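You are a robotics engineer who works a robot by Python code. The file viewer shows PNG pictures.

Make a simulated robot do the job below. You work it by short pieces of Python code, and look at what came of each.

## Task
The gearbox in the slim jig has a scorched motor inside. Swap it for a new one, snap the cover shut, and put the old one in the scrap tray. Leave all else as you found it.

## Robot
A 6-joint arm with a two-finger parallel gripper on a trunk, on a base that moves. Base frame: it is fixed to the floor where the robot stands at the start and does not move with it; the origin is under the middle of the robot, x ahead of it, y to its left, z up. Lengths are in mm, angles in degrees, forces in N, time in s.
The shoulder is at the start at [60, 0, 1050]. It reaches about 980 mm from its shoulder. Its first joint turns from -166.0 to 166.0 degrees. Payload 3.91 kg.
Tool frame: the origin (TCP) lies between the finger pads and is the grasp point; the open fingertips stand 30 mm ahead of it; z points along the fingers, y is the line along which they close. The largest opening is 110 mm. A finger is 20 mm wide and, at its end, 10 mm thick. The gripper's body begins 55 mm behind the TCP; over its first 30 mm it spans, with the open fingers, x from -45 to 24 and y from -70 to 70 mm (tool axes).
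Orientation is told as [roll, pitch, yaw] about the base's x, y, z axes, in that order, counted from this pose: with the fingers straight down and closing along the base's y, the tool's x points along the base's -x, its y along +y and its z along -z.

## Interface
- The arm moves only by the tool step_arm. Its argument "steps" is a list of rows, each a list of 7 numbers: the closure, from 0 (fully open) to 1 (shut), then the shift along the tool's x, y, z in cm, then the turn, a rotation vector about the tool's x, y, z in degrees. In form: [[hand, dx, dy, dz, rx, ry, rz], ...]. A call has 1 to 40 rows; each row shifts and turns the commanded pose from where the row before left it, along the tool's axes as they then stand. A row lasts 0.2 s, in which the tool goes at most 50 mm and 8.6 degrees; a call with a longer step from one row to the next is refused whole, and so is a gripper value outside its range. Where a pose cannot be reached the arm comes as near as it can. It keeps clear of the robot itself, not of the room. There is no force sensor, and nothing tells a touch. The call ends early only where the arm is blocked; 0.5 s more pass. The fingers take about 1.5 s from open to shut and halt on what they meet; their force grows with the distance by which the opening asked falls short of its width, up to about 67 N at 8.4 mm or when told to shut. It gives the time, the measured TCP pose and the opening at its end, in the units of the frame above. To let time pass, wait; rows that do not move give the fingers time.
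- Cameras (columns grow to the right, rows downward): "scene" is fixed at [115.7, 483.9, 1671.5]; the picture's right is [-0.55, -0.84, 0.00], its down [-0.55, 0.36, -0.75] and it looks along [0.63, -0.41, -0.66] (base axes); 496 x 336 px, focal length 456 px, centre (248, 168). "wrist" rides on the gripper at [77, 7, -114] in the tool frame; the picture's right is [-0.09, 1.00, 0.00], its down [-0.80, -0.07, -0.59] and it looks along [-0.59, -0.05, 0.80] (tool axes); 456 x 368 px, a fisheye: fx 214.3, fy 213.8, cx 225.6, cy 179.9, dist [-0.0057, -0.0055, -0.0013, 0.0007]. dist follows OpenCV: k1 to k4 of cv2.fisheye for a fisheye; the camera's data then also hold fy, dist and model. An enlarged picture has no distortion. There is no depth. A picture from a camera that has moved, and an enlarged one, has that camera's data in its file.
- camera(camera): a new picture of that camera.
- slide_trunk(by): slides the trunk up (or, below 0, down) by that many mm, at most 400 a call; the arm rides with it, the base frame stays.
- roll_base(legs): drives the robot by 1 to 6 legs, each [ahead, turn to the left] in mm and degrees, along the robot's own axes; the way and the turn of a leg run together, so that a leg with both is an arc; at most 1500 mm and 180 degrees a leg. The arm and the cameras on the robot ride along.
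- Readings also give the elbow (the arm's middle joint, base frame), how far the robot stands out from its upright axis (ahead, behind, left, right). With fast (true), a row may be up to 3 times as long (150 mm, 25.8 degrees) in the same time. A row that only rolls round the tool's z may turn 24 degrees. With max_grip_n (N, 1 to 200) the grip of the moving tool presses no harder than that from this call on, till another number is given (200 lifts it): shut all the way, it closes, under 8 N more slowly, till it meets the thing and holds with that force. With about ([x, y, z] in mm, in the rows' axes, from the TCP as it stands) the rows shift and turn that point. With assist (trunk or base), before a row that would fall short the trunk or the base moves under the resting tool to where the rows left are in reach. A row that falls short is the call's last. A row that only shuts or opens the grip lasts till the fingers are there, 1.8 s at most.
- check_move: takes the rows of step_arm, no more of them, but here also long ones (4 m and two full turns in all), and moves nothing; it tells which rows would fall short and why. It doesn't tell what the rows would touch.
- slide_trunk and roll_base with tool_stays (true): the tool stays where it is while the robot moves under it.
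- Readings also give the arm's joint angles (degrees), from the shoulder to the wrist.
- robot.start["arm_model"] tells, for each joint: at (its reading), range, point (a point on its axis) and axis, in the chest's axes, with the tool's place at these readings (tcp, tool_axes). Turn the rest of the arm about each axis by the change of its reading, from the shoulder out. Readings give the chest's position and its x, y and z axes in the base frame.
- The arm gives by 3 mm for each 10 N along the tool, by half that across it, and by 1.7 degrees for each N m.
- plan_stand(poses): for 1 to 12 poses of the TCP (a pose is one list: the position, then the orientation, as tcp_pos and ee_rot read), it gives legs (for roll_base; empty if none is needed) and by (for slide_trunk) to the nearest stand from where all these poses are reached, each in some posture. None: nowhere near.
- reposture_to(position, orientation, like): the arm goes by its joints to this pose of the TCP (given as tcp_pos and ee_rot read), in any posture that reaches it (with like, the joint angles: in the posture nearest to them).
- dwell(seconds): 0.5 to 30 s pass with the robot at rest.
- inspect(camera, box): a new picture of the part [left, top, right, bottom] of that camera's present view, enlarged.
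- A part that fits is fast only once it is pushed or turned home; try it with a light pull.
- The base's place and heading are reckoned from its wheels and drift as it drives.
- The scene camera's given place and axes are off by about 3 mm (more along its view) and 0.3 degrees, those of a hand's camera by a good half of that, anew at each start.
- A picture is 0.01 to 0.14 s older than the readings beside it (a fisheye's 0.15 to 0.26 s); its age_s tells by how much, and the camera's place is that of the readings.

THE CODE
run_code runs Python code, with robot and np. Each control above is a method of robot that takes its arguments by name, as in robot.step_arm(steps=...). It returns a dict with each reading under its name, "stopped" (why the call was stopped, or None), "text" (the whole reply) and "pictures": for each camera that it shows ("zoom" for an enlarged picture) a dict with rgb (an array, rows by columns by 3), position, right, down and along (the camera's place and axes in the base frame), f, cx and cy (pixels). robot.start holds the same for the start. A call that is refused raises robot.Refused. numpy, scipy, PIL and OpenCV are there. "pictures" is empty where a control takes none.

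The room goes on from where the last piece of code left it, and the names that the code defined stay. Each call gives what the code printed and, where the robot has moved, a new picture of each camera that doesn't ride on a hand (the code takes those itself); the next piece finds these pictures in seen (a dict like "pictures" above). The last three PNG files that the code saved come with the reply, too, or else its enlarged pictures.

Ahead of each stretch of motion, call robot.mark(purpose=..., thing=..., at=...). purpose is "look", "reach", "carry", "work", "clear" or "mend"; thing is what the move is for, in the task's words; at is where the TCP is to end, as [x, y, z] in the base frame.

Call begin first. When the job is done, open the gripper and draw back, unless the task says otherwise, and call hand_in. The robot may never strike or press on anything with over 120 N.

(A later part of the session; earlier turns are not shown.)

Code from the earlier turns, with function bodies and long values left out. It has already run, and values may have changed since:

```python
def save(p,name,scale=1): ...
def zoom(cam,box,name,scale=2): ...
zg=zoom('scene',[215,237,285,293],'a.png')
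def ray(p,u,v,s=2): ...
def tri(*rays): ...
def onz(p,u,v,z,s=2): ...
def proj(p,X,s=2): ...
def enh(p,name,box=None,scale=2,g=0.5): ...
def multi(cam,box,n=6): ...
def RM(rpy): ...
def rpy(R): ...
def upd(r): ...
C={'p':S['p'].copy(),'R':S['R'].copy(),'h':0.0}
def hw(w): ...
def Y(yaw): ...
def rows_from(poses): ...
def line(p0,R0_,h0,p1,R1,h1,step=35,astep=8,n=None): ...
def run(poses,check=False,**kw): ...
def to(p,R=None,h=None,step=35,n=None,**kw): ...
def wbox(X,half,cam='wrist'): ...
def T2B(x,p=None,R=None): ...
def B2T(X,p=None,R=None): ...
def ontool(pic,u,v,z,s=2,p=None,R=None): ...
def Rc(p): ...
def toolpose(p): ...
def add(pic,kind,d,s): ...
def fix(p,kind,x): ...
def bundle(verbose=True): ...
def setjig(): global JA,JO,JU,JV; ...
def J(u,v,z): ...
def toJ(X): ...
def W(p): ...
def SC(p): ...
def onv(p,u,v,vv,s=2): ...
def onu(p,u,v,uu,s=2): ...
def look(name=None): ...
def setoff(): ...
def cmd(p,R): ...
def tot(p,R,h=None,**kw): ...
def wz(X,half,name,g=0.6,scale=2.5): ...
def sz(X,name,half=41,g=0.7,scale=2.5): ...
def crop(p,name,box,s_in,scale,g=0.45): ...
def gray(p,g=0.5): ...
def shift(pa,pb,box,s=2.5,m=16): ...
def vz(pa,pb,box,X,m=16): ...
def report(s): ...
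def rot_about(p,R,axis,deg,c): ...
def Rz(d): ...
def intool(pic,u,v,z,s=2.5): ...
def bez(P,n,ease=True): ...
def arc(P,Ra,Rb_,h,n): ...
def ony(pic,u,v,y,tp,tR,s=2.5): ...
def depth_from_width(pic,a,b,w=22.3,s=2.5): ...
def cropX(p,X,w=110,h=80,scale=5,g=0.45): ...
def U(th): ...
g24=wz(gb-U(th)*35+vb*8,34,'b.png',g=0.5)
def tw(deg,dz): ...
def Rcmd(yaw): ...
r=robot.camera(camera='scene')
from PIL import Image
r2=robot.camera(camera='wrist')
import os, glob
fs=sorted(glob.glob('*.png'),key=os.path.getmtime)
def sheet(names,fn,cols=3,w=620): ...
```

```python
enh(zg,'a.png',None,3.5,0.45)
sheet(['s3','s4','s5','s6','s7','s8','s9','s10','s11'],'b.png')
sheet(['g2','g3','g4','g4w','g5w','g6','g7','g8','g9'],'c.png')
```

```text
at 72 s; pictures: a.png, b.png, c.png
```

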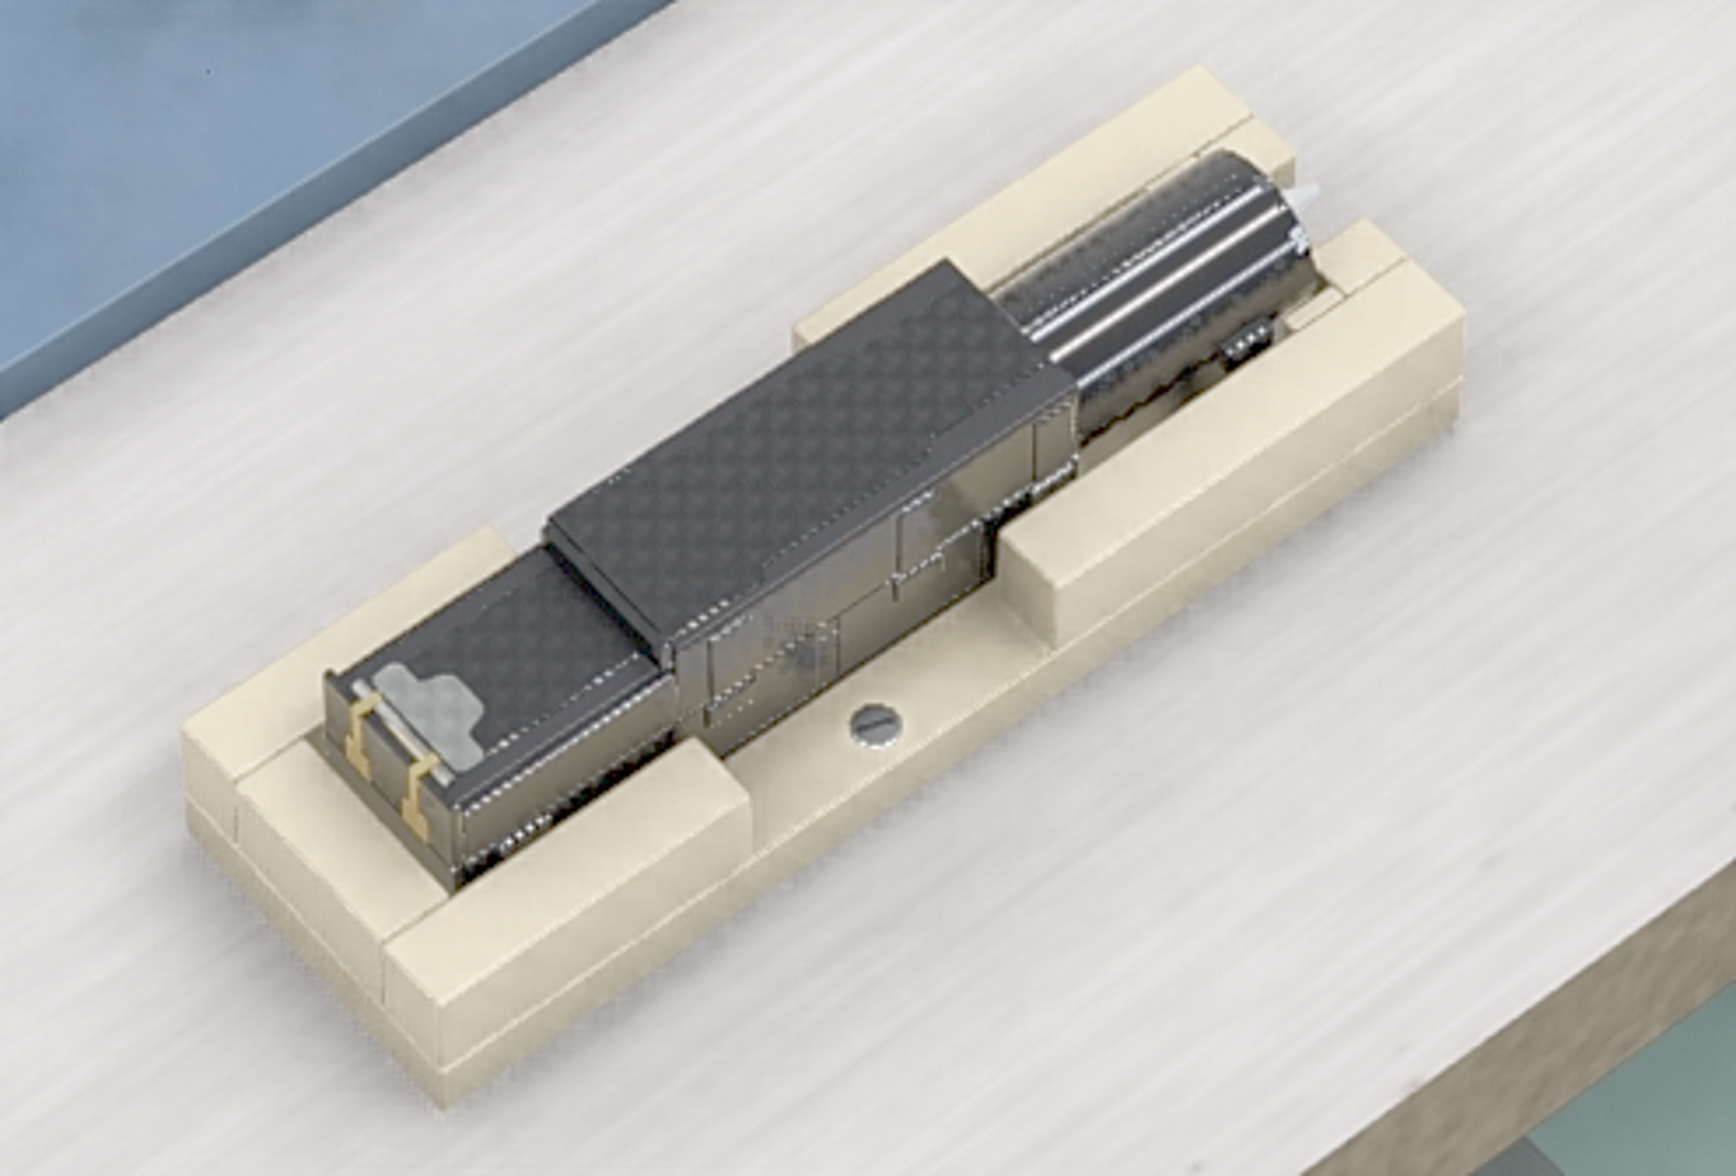

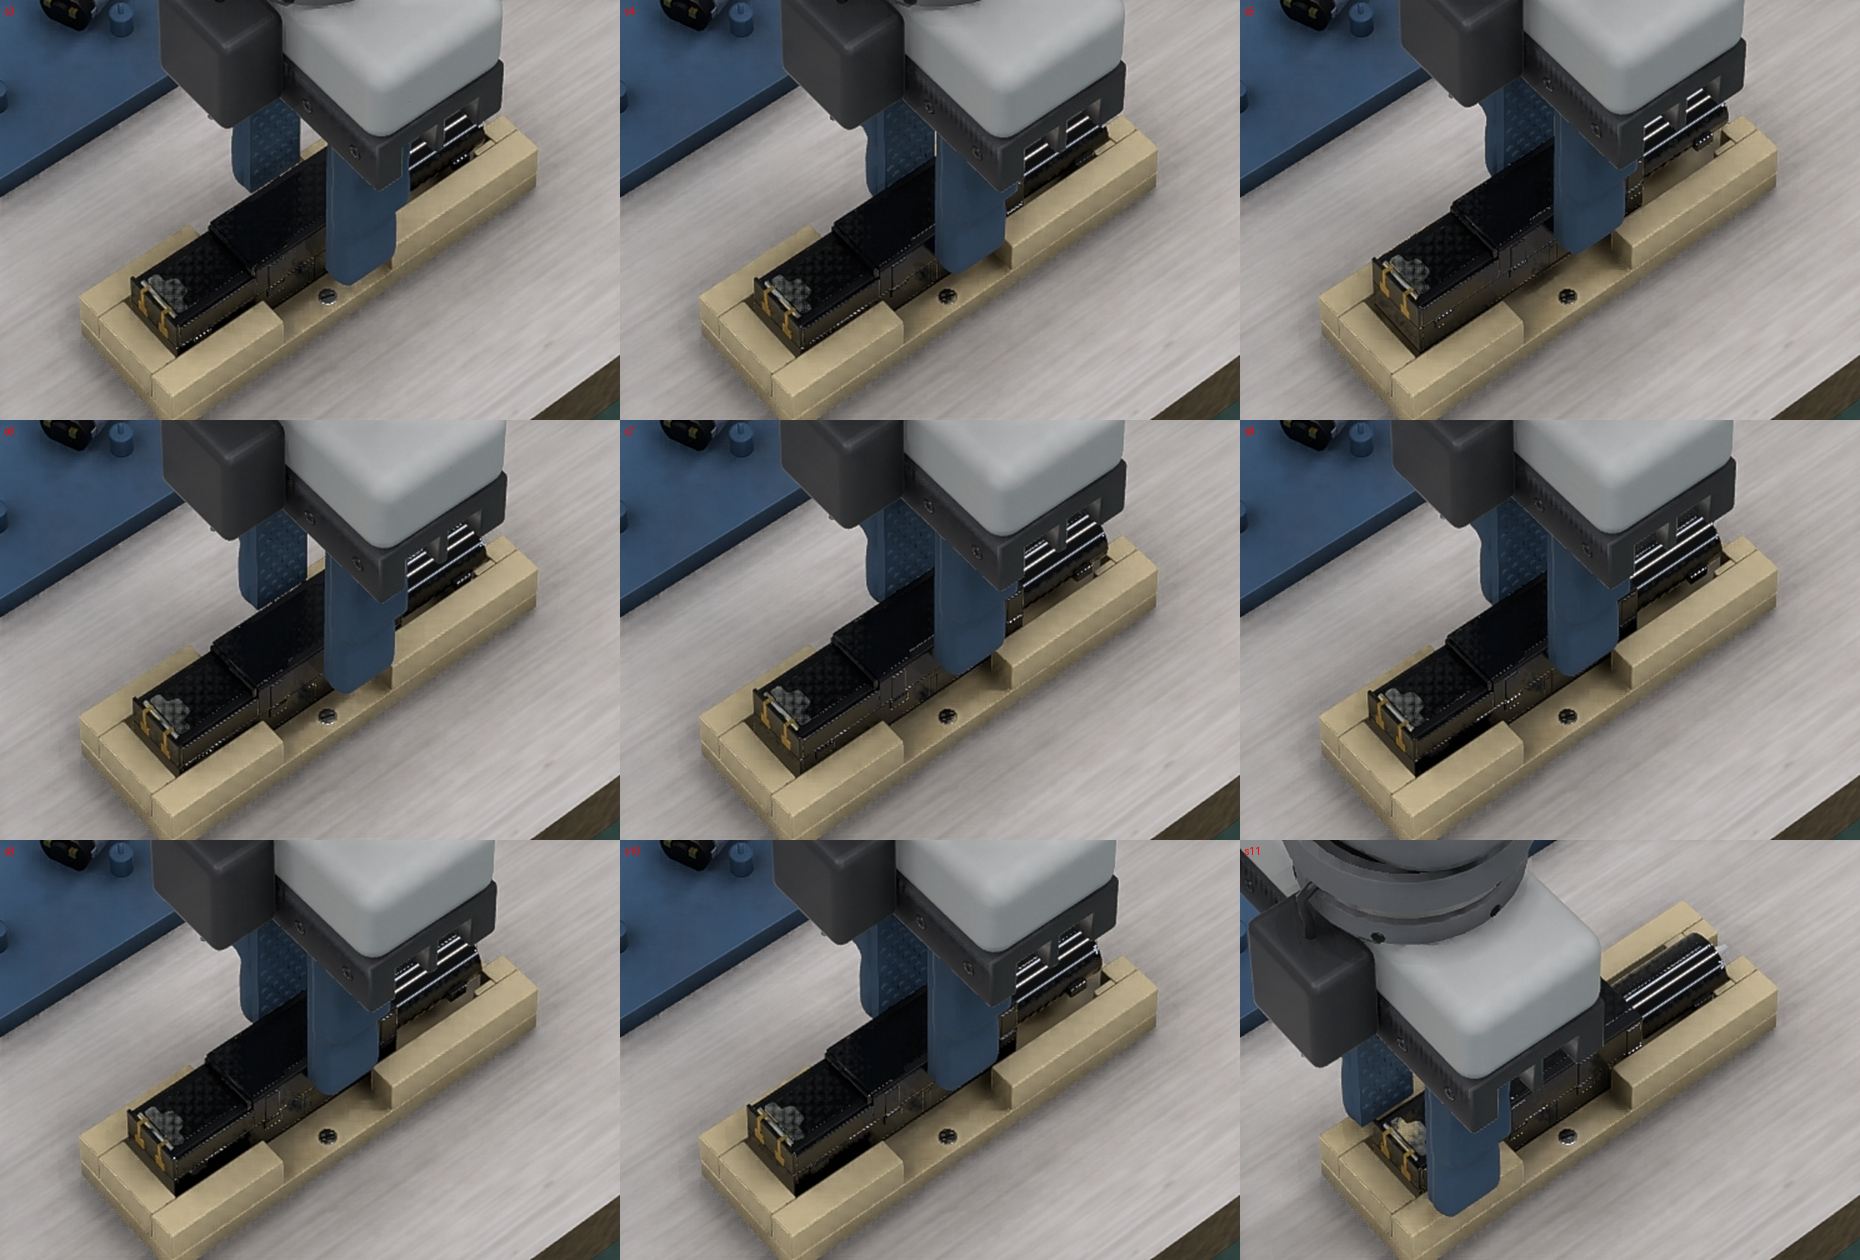

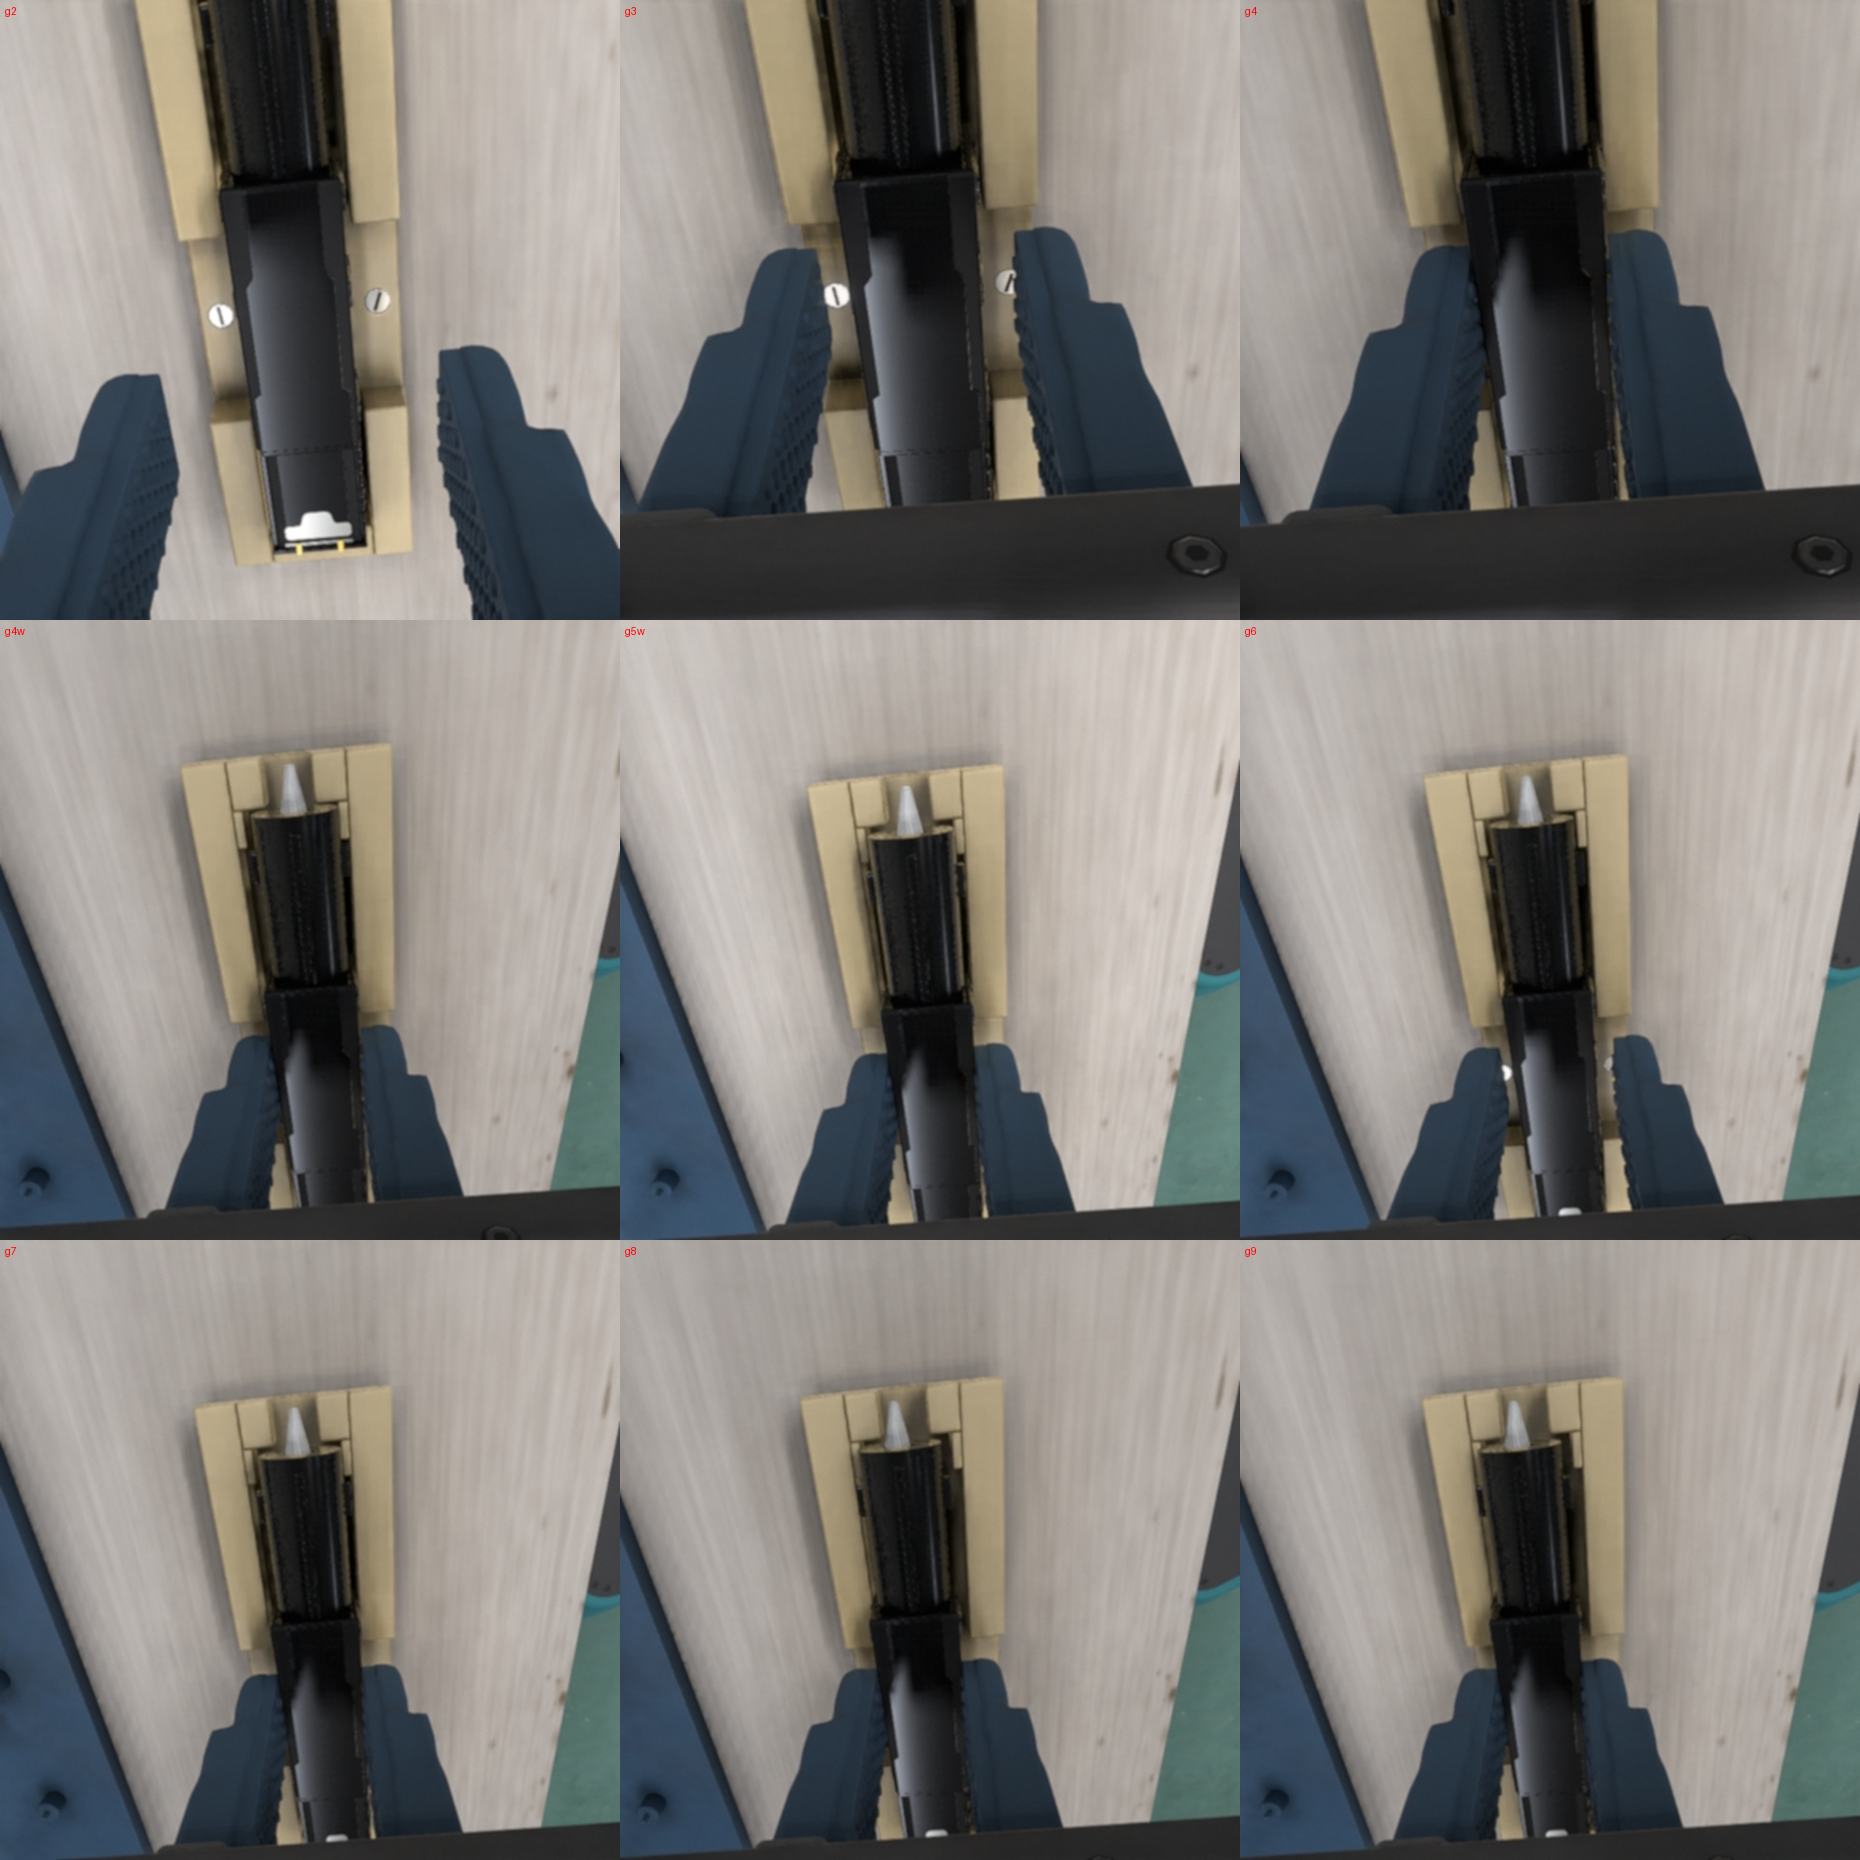

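```python
def sheet(names,fn,cols=3,w=620,g=0.55):
    ims=[]
    from PIL import ImageDraw
    for n in names:
        a=globals()[n]['rgb']; a=((a/255.)**g*255).astype(np.uint8); im=Image.fromarray(a); im=im.resize((w,int(w*im.size[1]/im.size[0])),Image.LANCZOS)
        ImageDraw.Draw(im).text((5,5),n,fill=(255,0,0)); ims.append(im)
    h=max(i.size[1] for i in ims); rows=(len(ims)+cols-1)//cols
    o=Image.new('RGB',(cols*w,rows*h))
    for k,i in enumerate(ims): o.paste(i,((k%cols)*w,(k//cols)*h))
    o.save(fn)
sheet(['s%d'%k for k in range(12,24)],'a.png')
sheet(['s%d'%k for k in range(24,34)]+['sj','sp'],'b.png')
sheet(['g%d'%k for k in range(23,32)],'c.png')
```

```text
at 72 s; pictures: a.png, b.png, c.png
```

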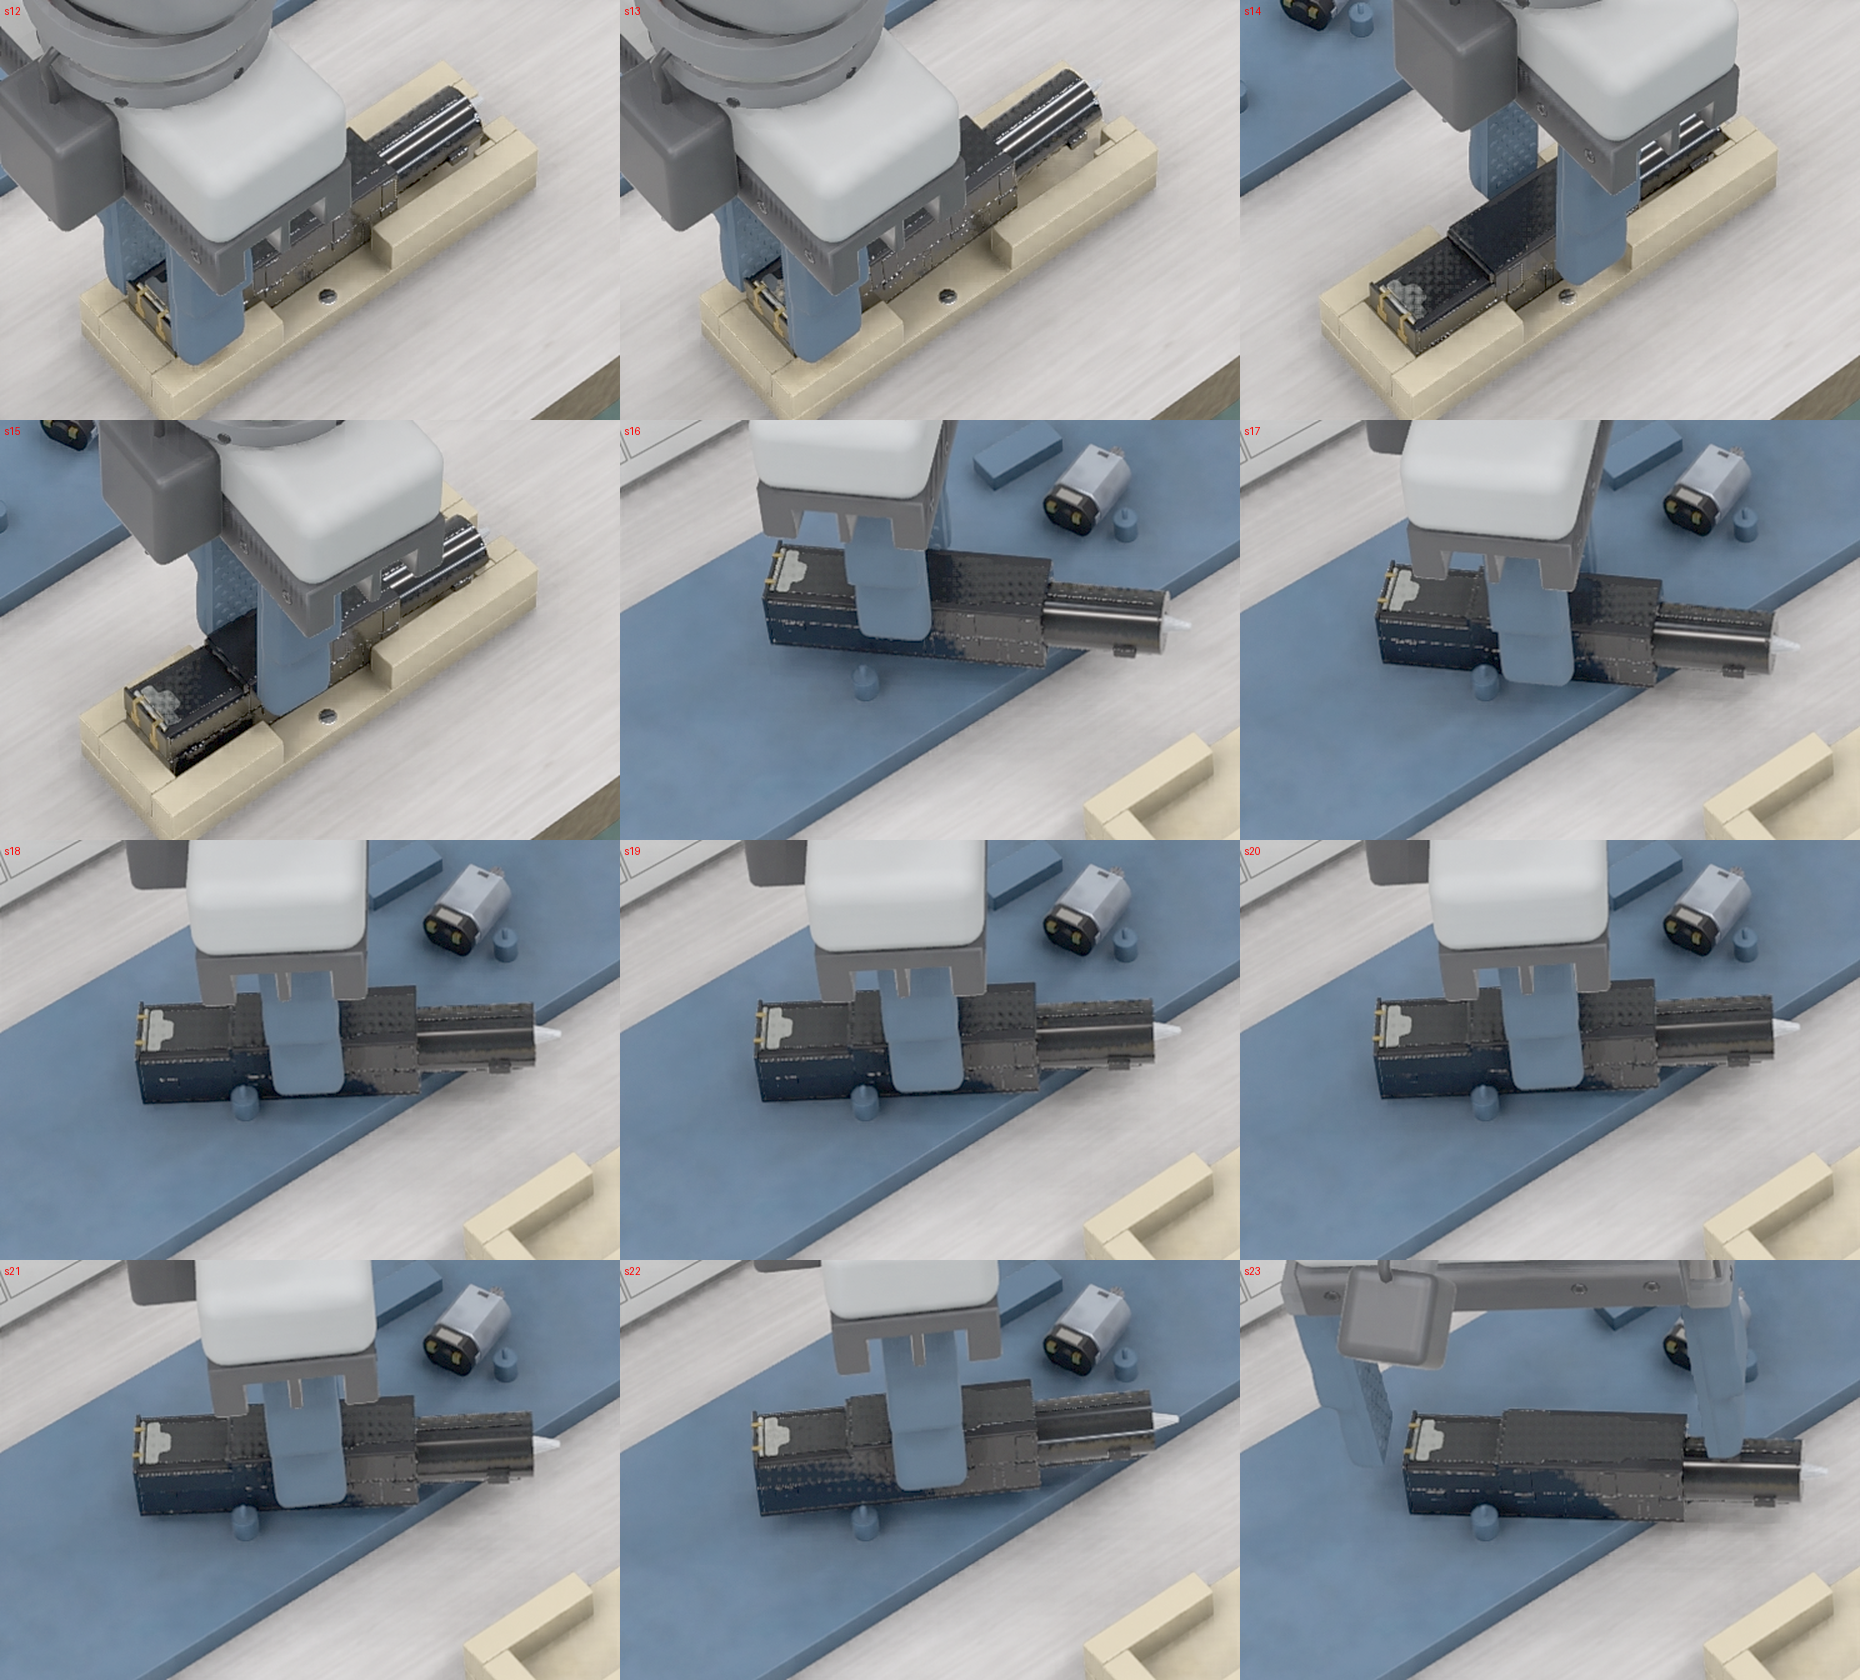

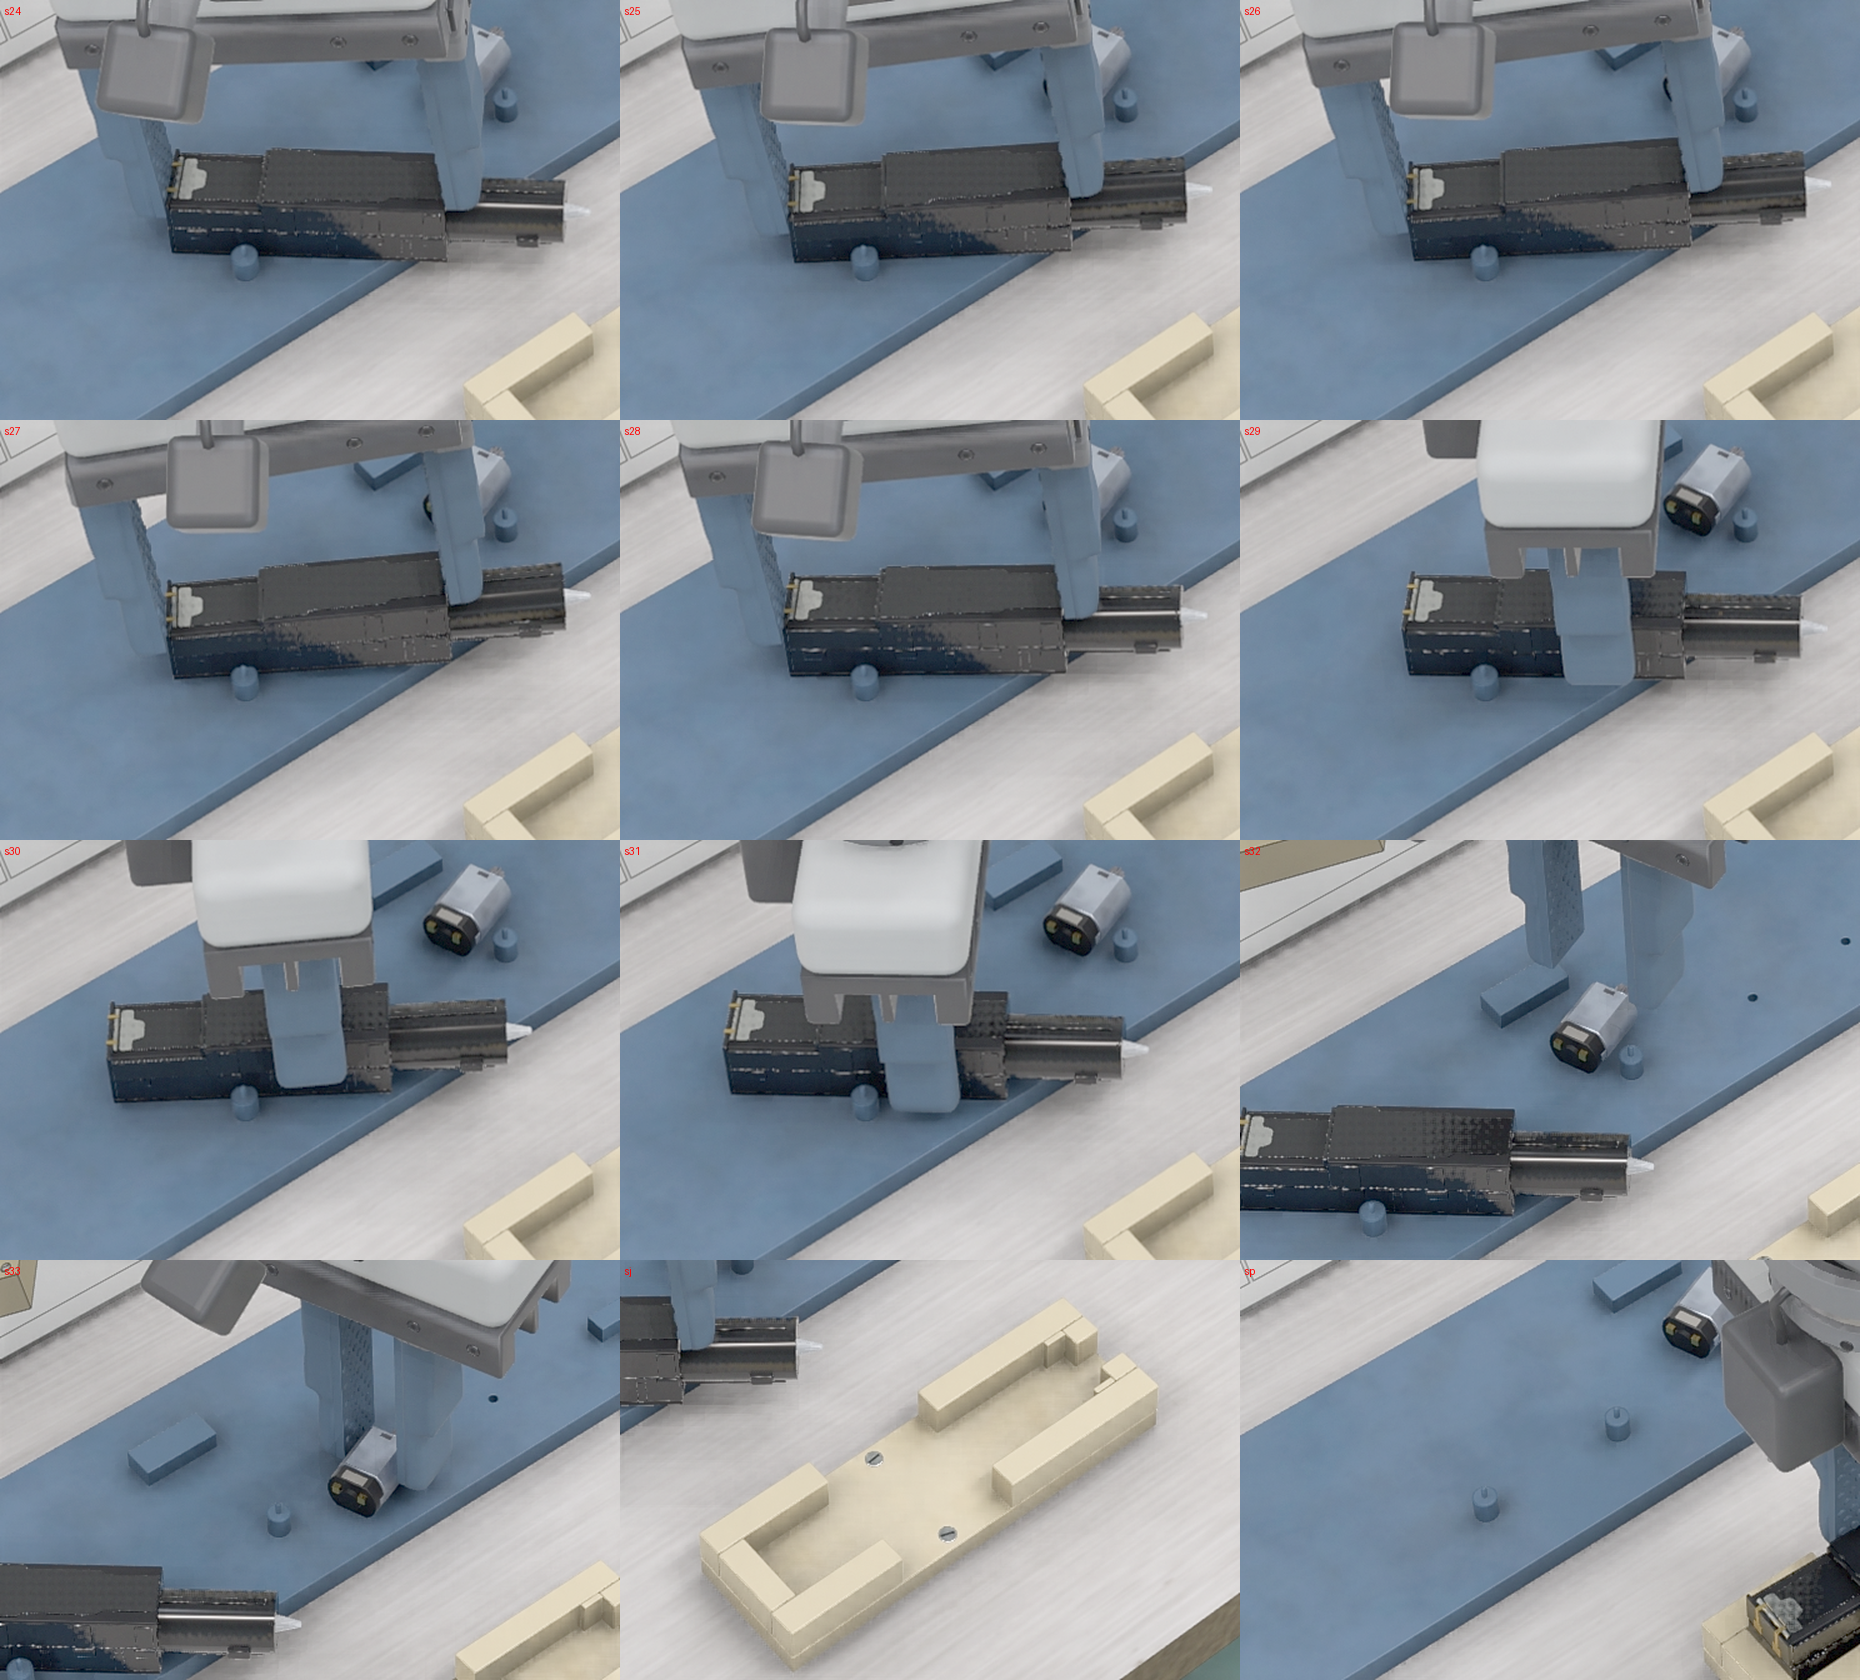

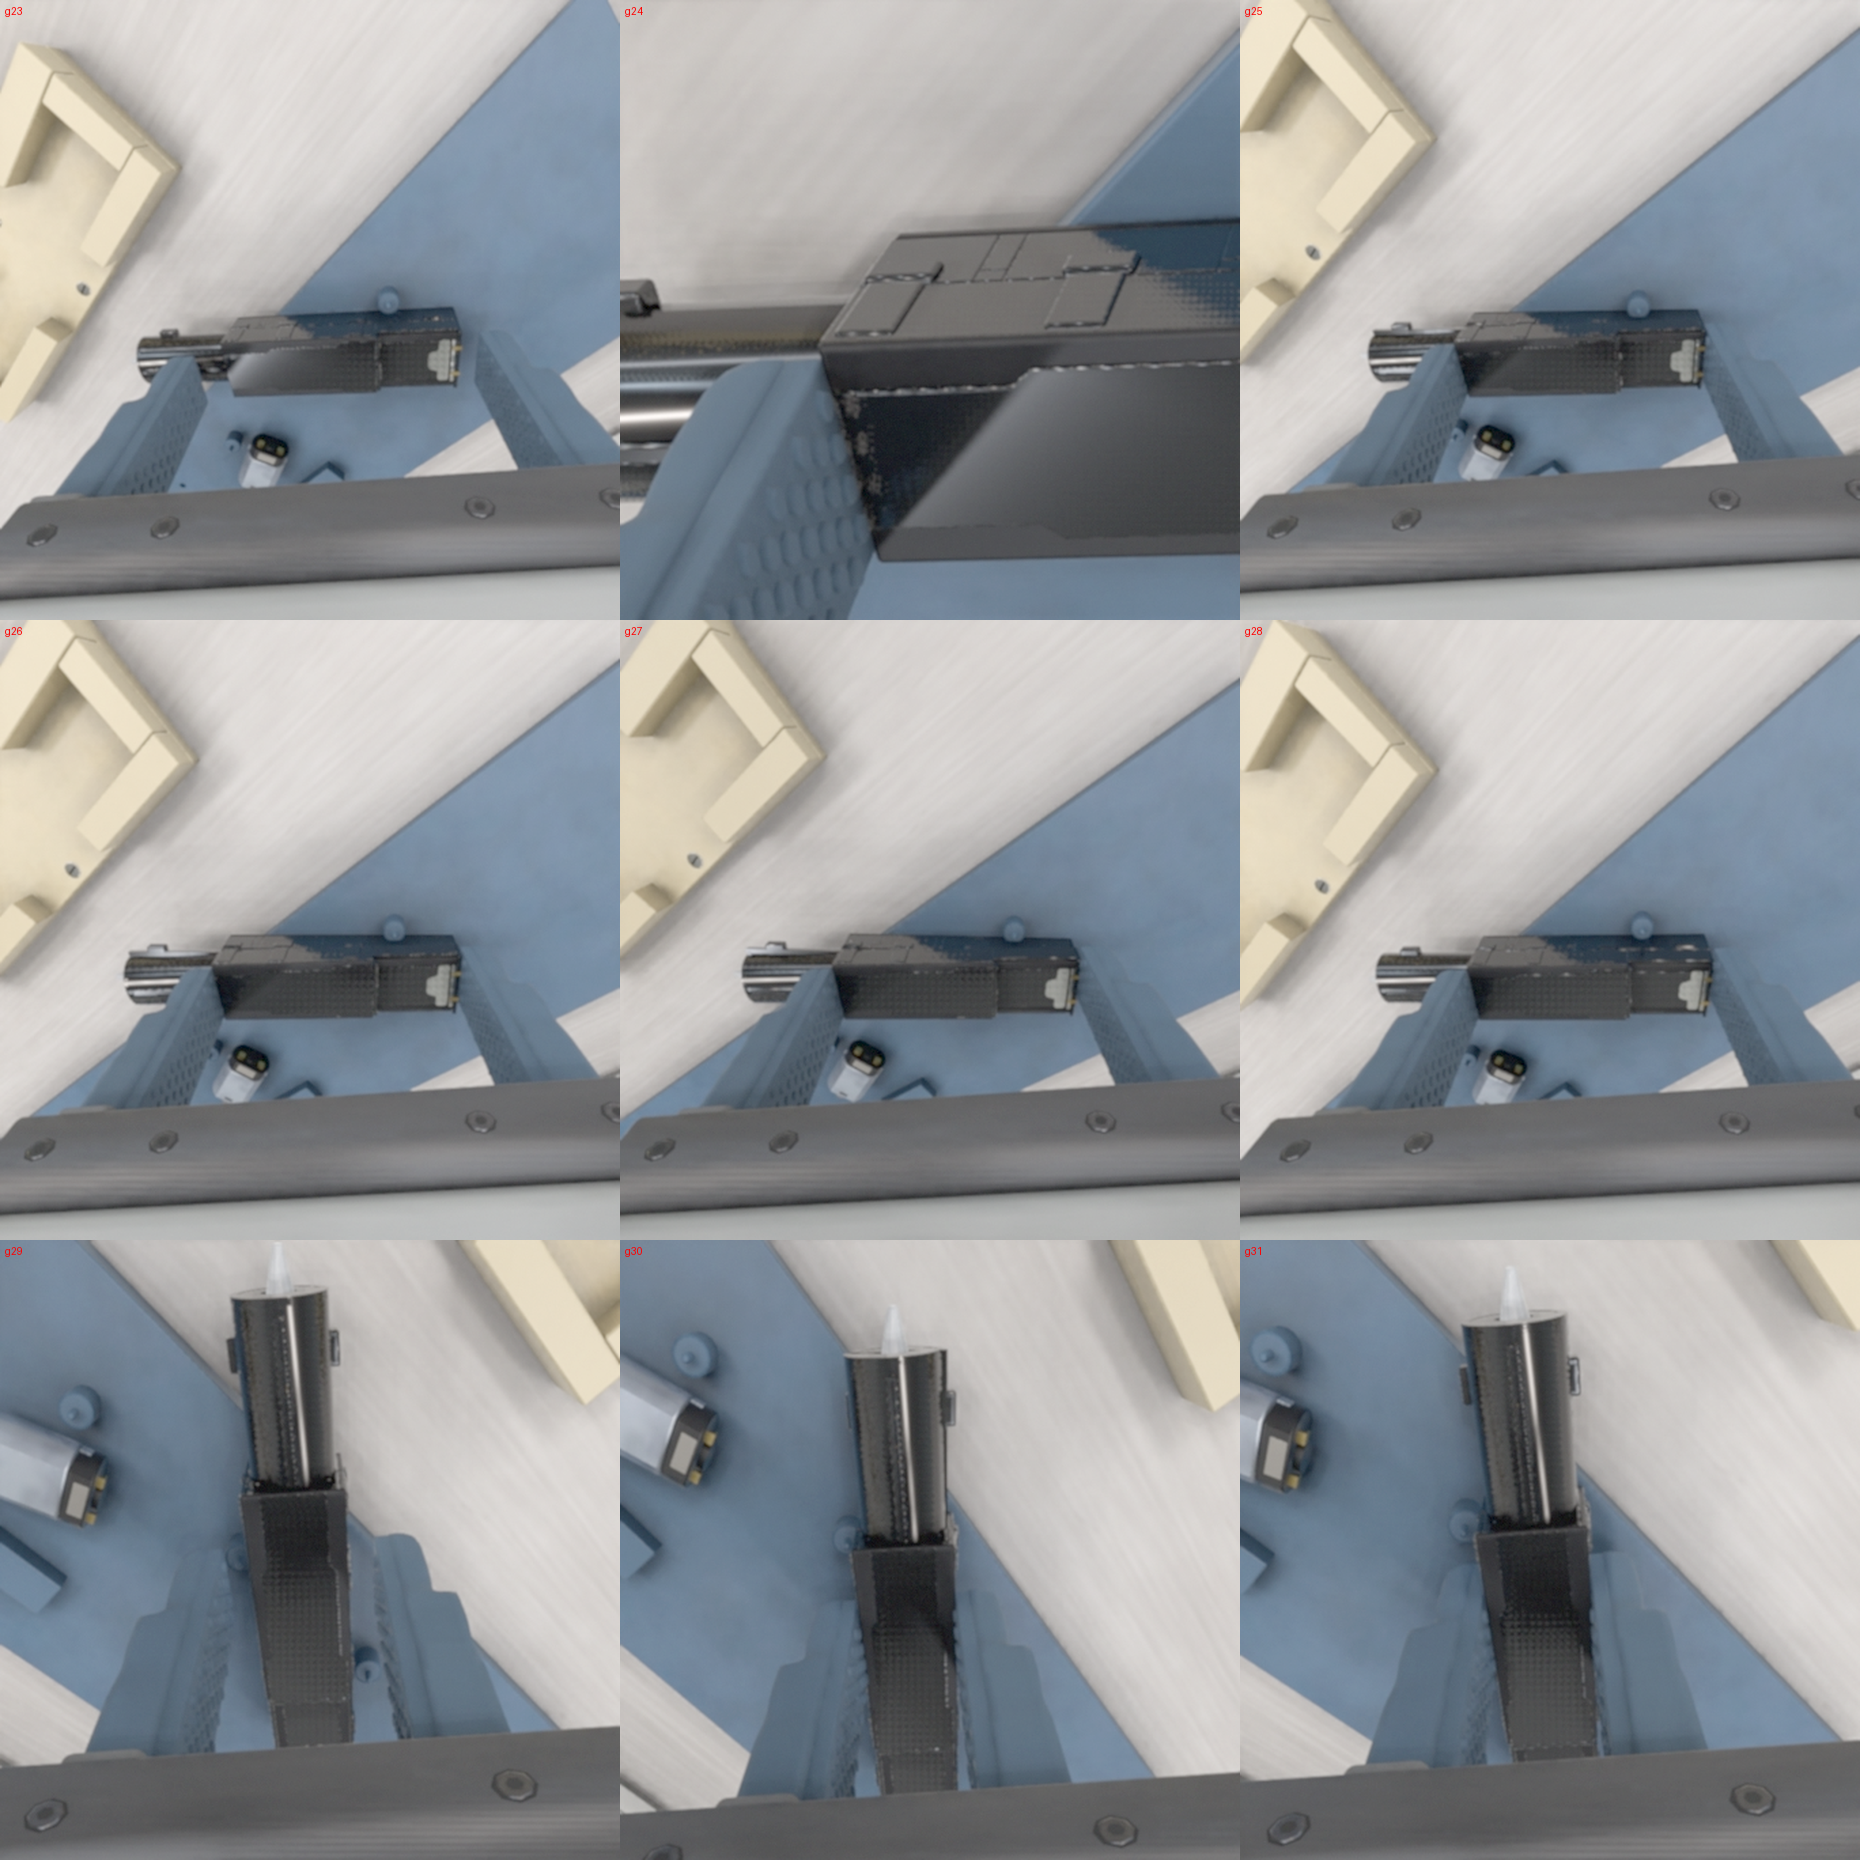

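```python
def cr(n,box,sc=4,g=0.5):
    a=globals()[n]['rgb']; a=((a/255.)**g*255).astype(np.uint8); im=Image.fromarray(a); W_,H_=im.size
    k=W_/620
    im=im.crop([int(b*k) for b in box]); return im.resize((int((box[2]-box[0])*sc),int((box[3]-box[1])*sc)),Image.BICUBIC)
def stack(ims,fn):
    o=Image.new('RGB',(max(i.size[0] for i in ims),sum(i.size[1] for i in ims))); y=0
    for i in ims: o.paste(i,(0,y)); y+=i.size[1]
    o.save(fn)
stack([cr(n,[150,120,610,290],3.6) for n in ['s24','s26','s27']],'a.png')
stack([cr(n,[110,295,480,410],4.5) for n in ['g25','g26','g27','g28']],'b.png')
enh(g24,'c.png',None,3,0.5)
```

```text
at 72 s; pictures: a.png, c.png
```

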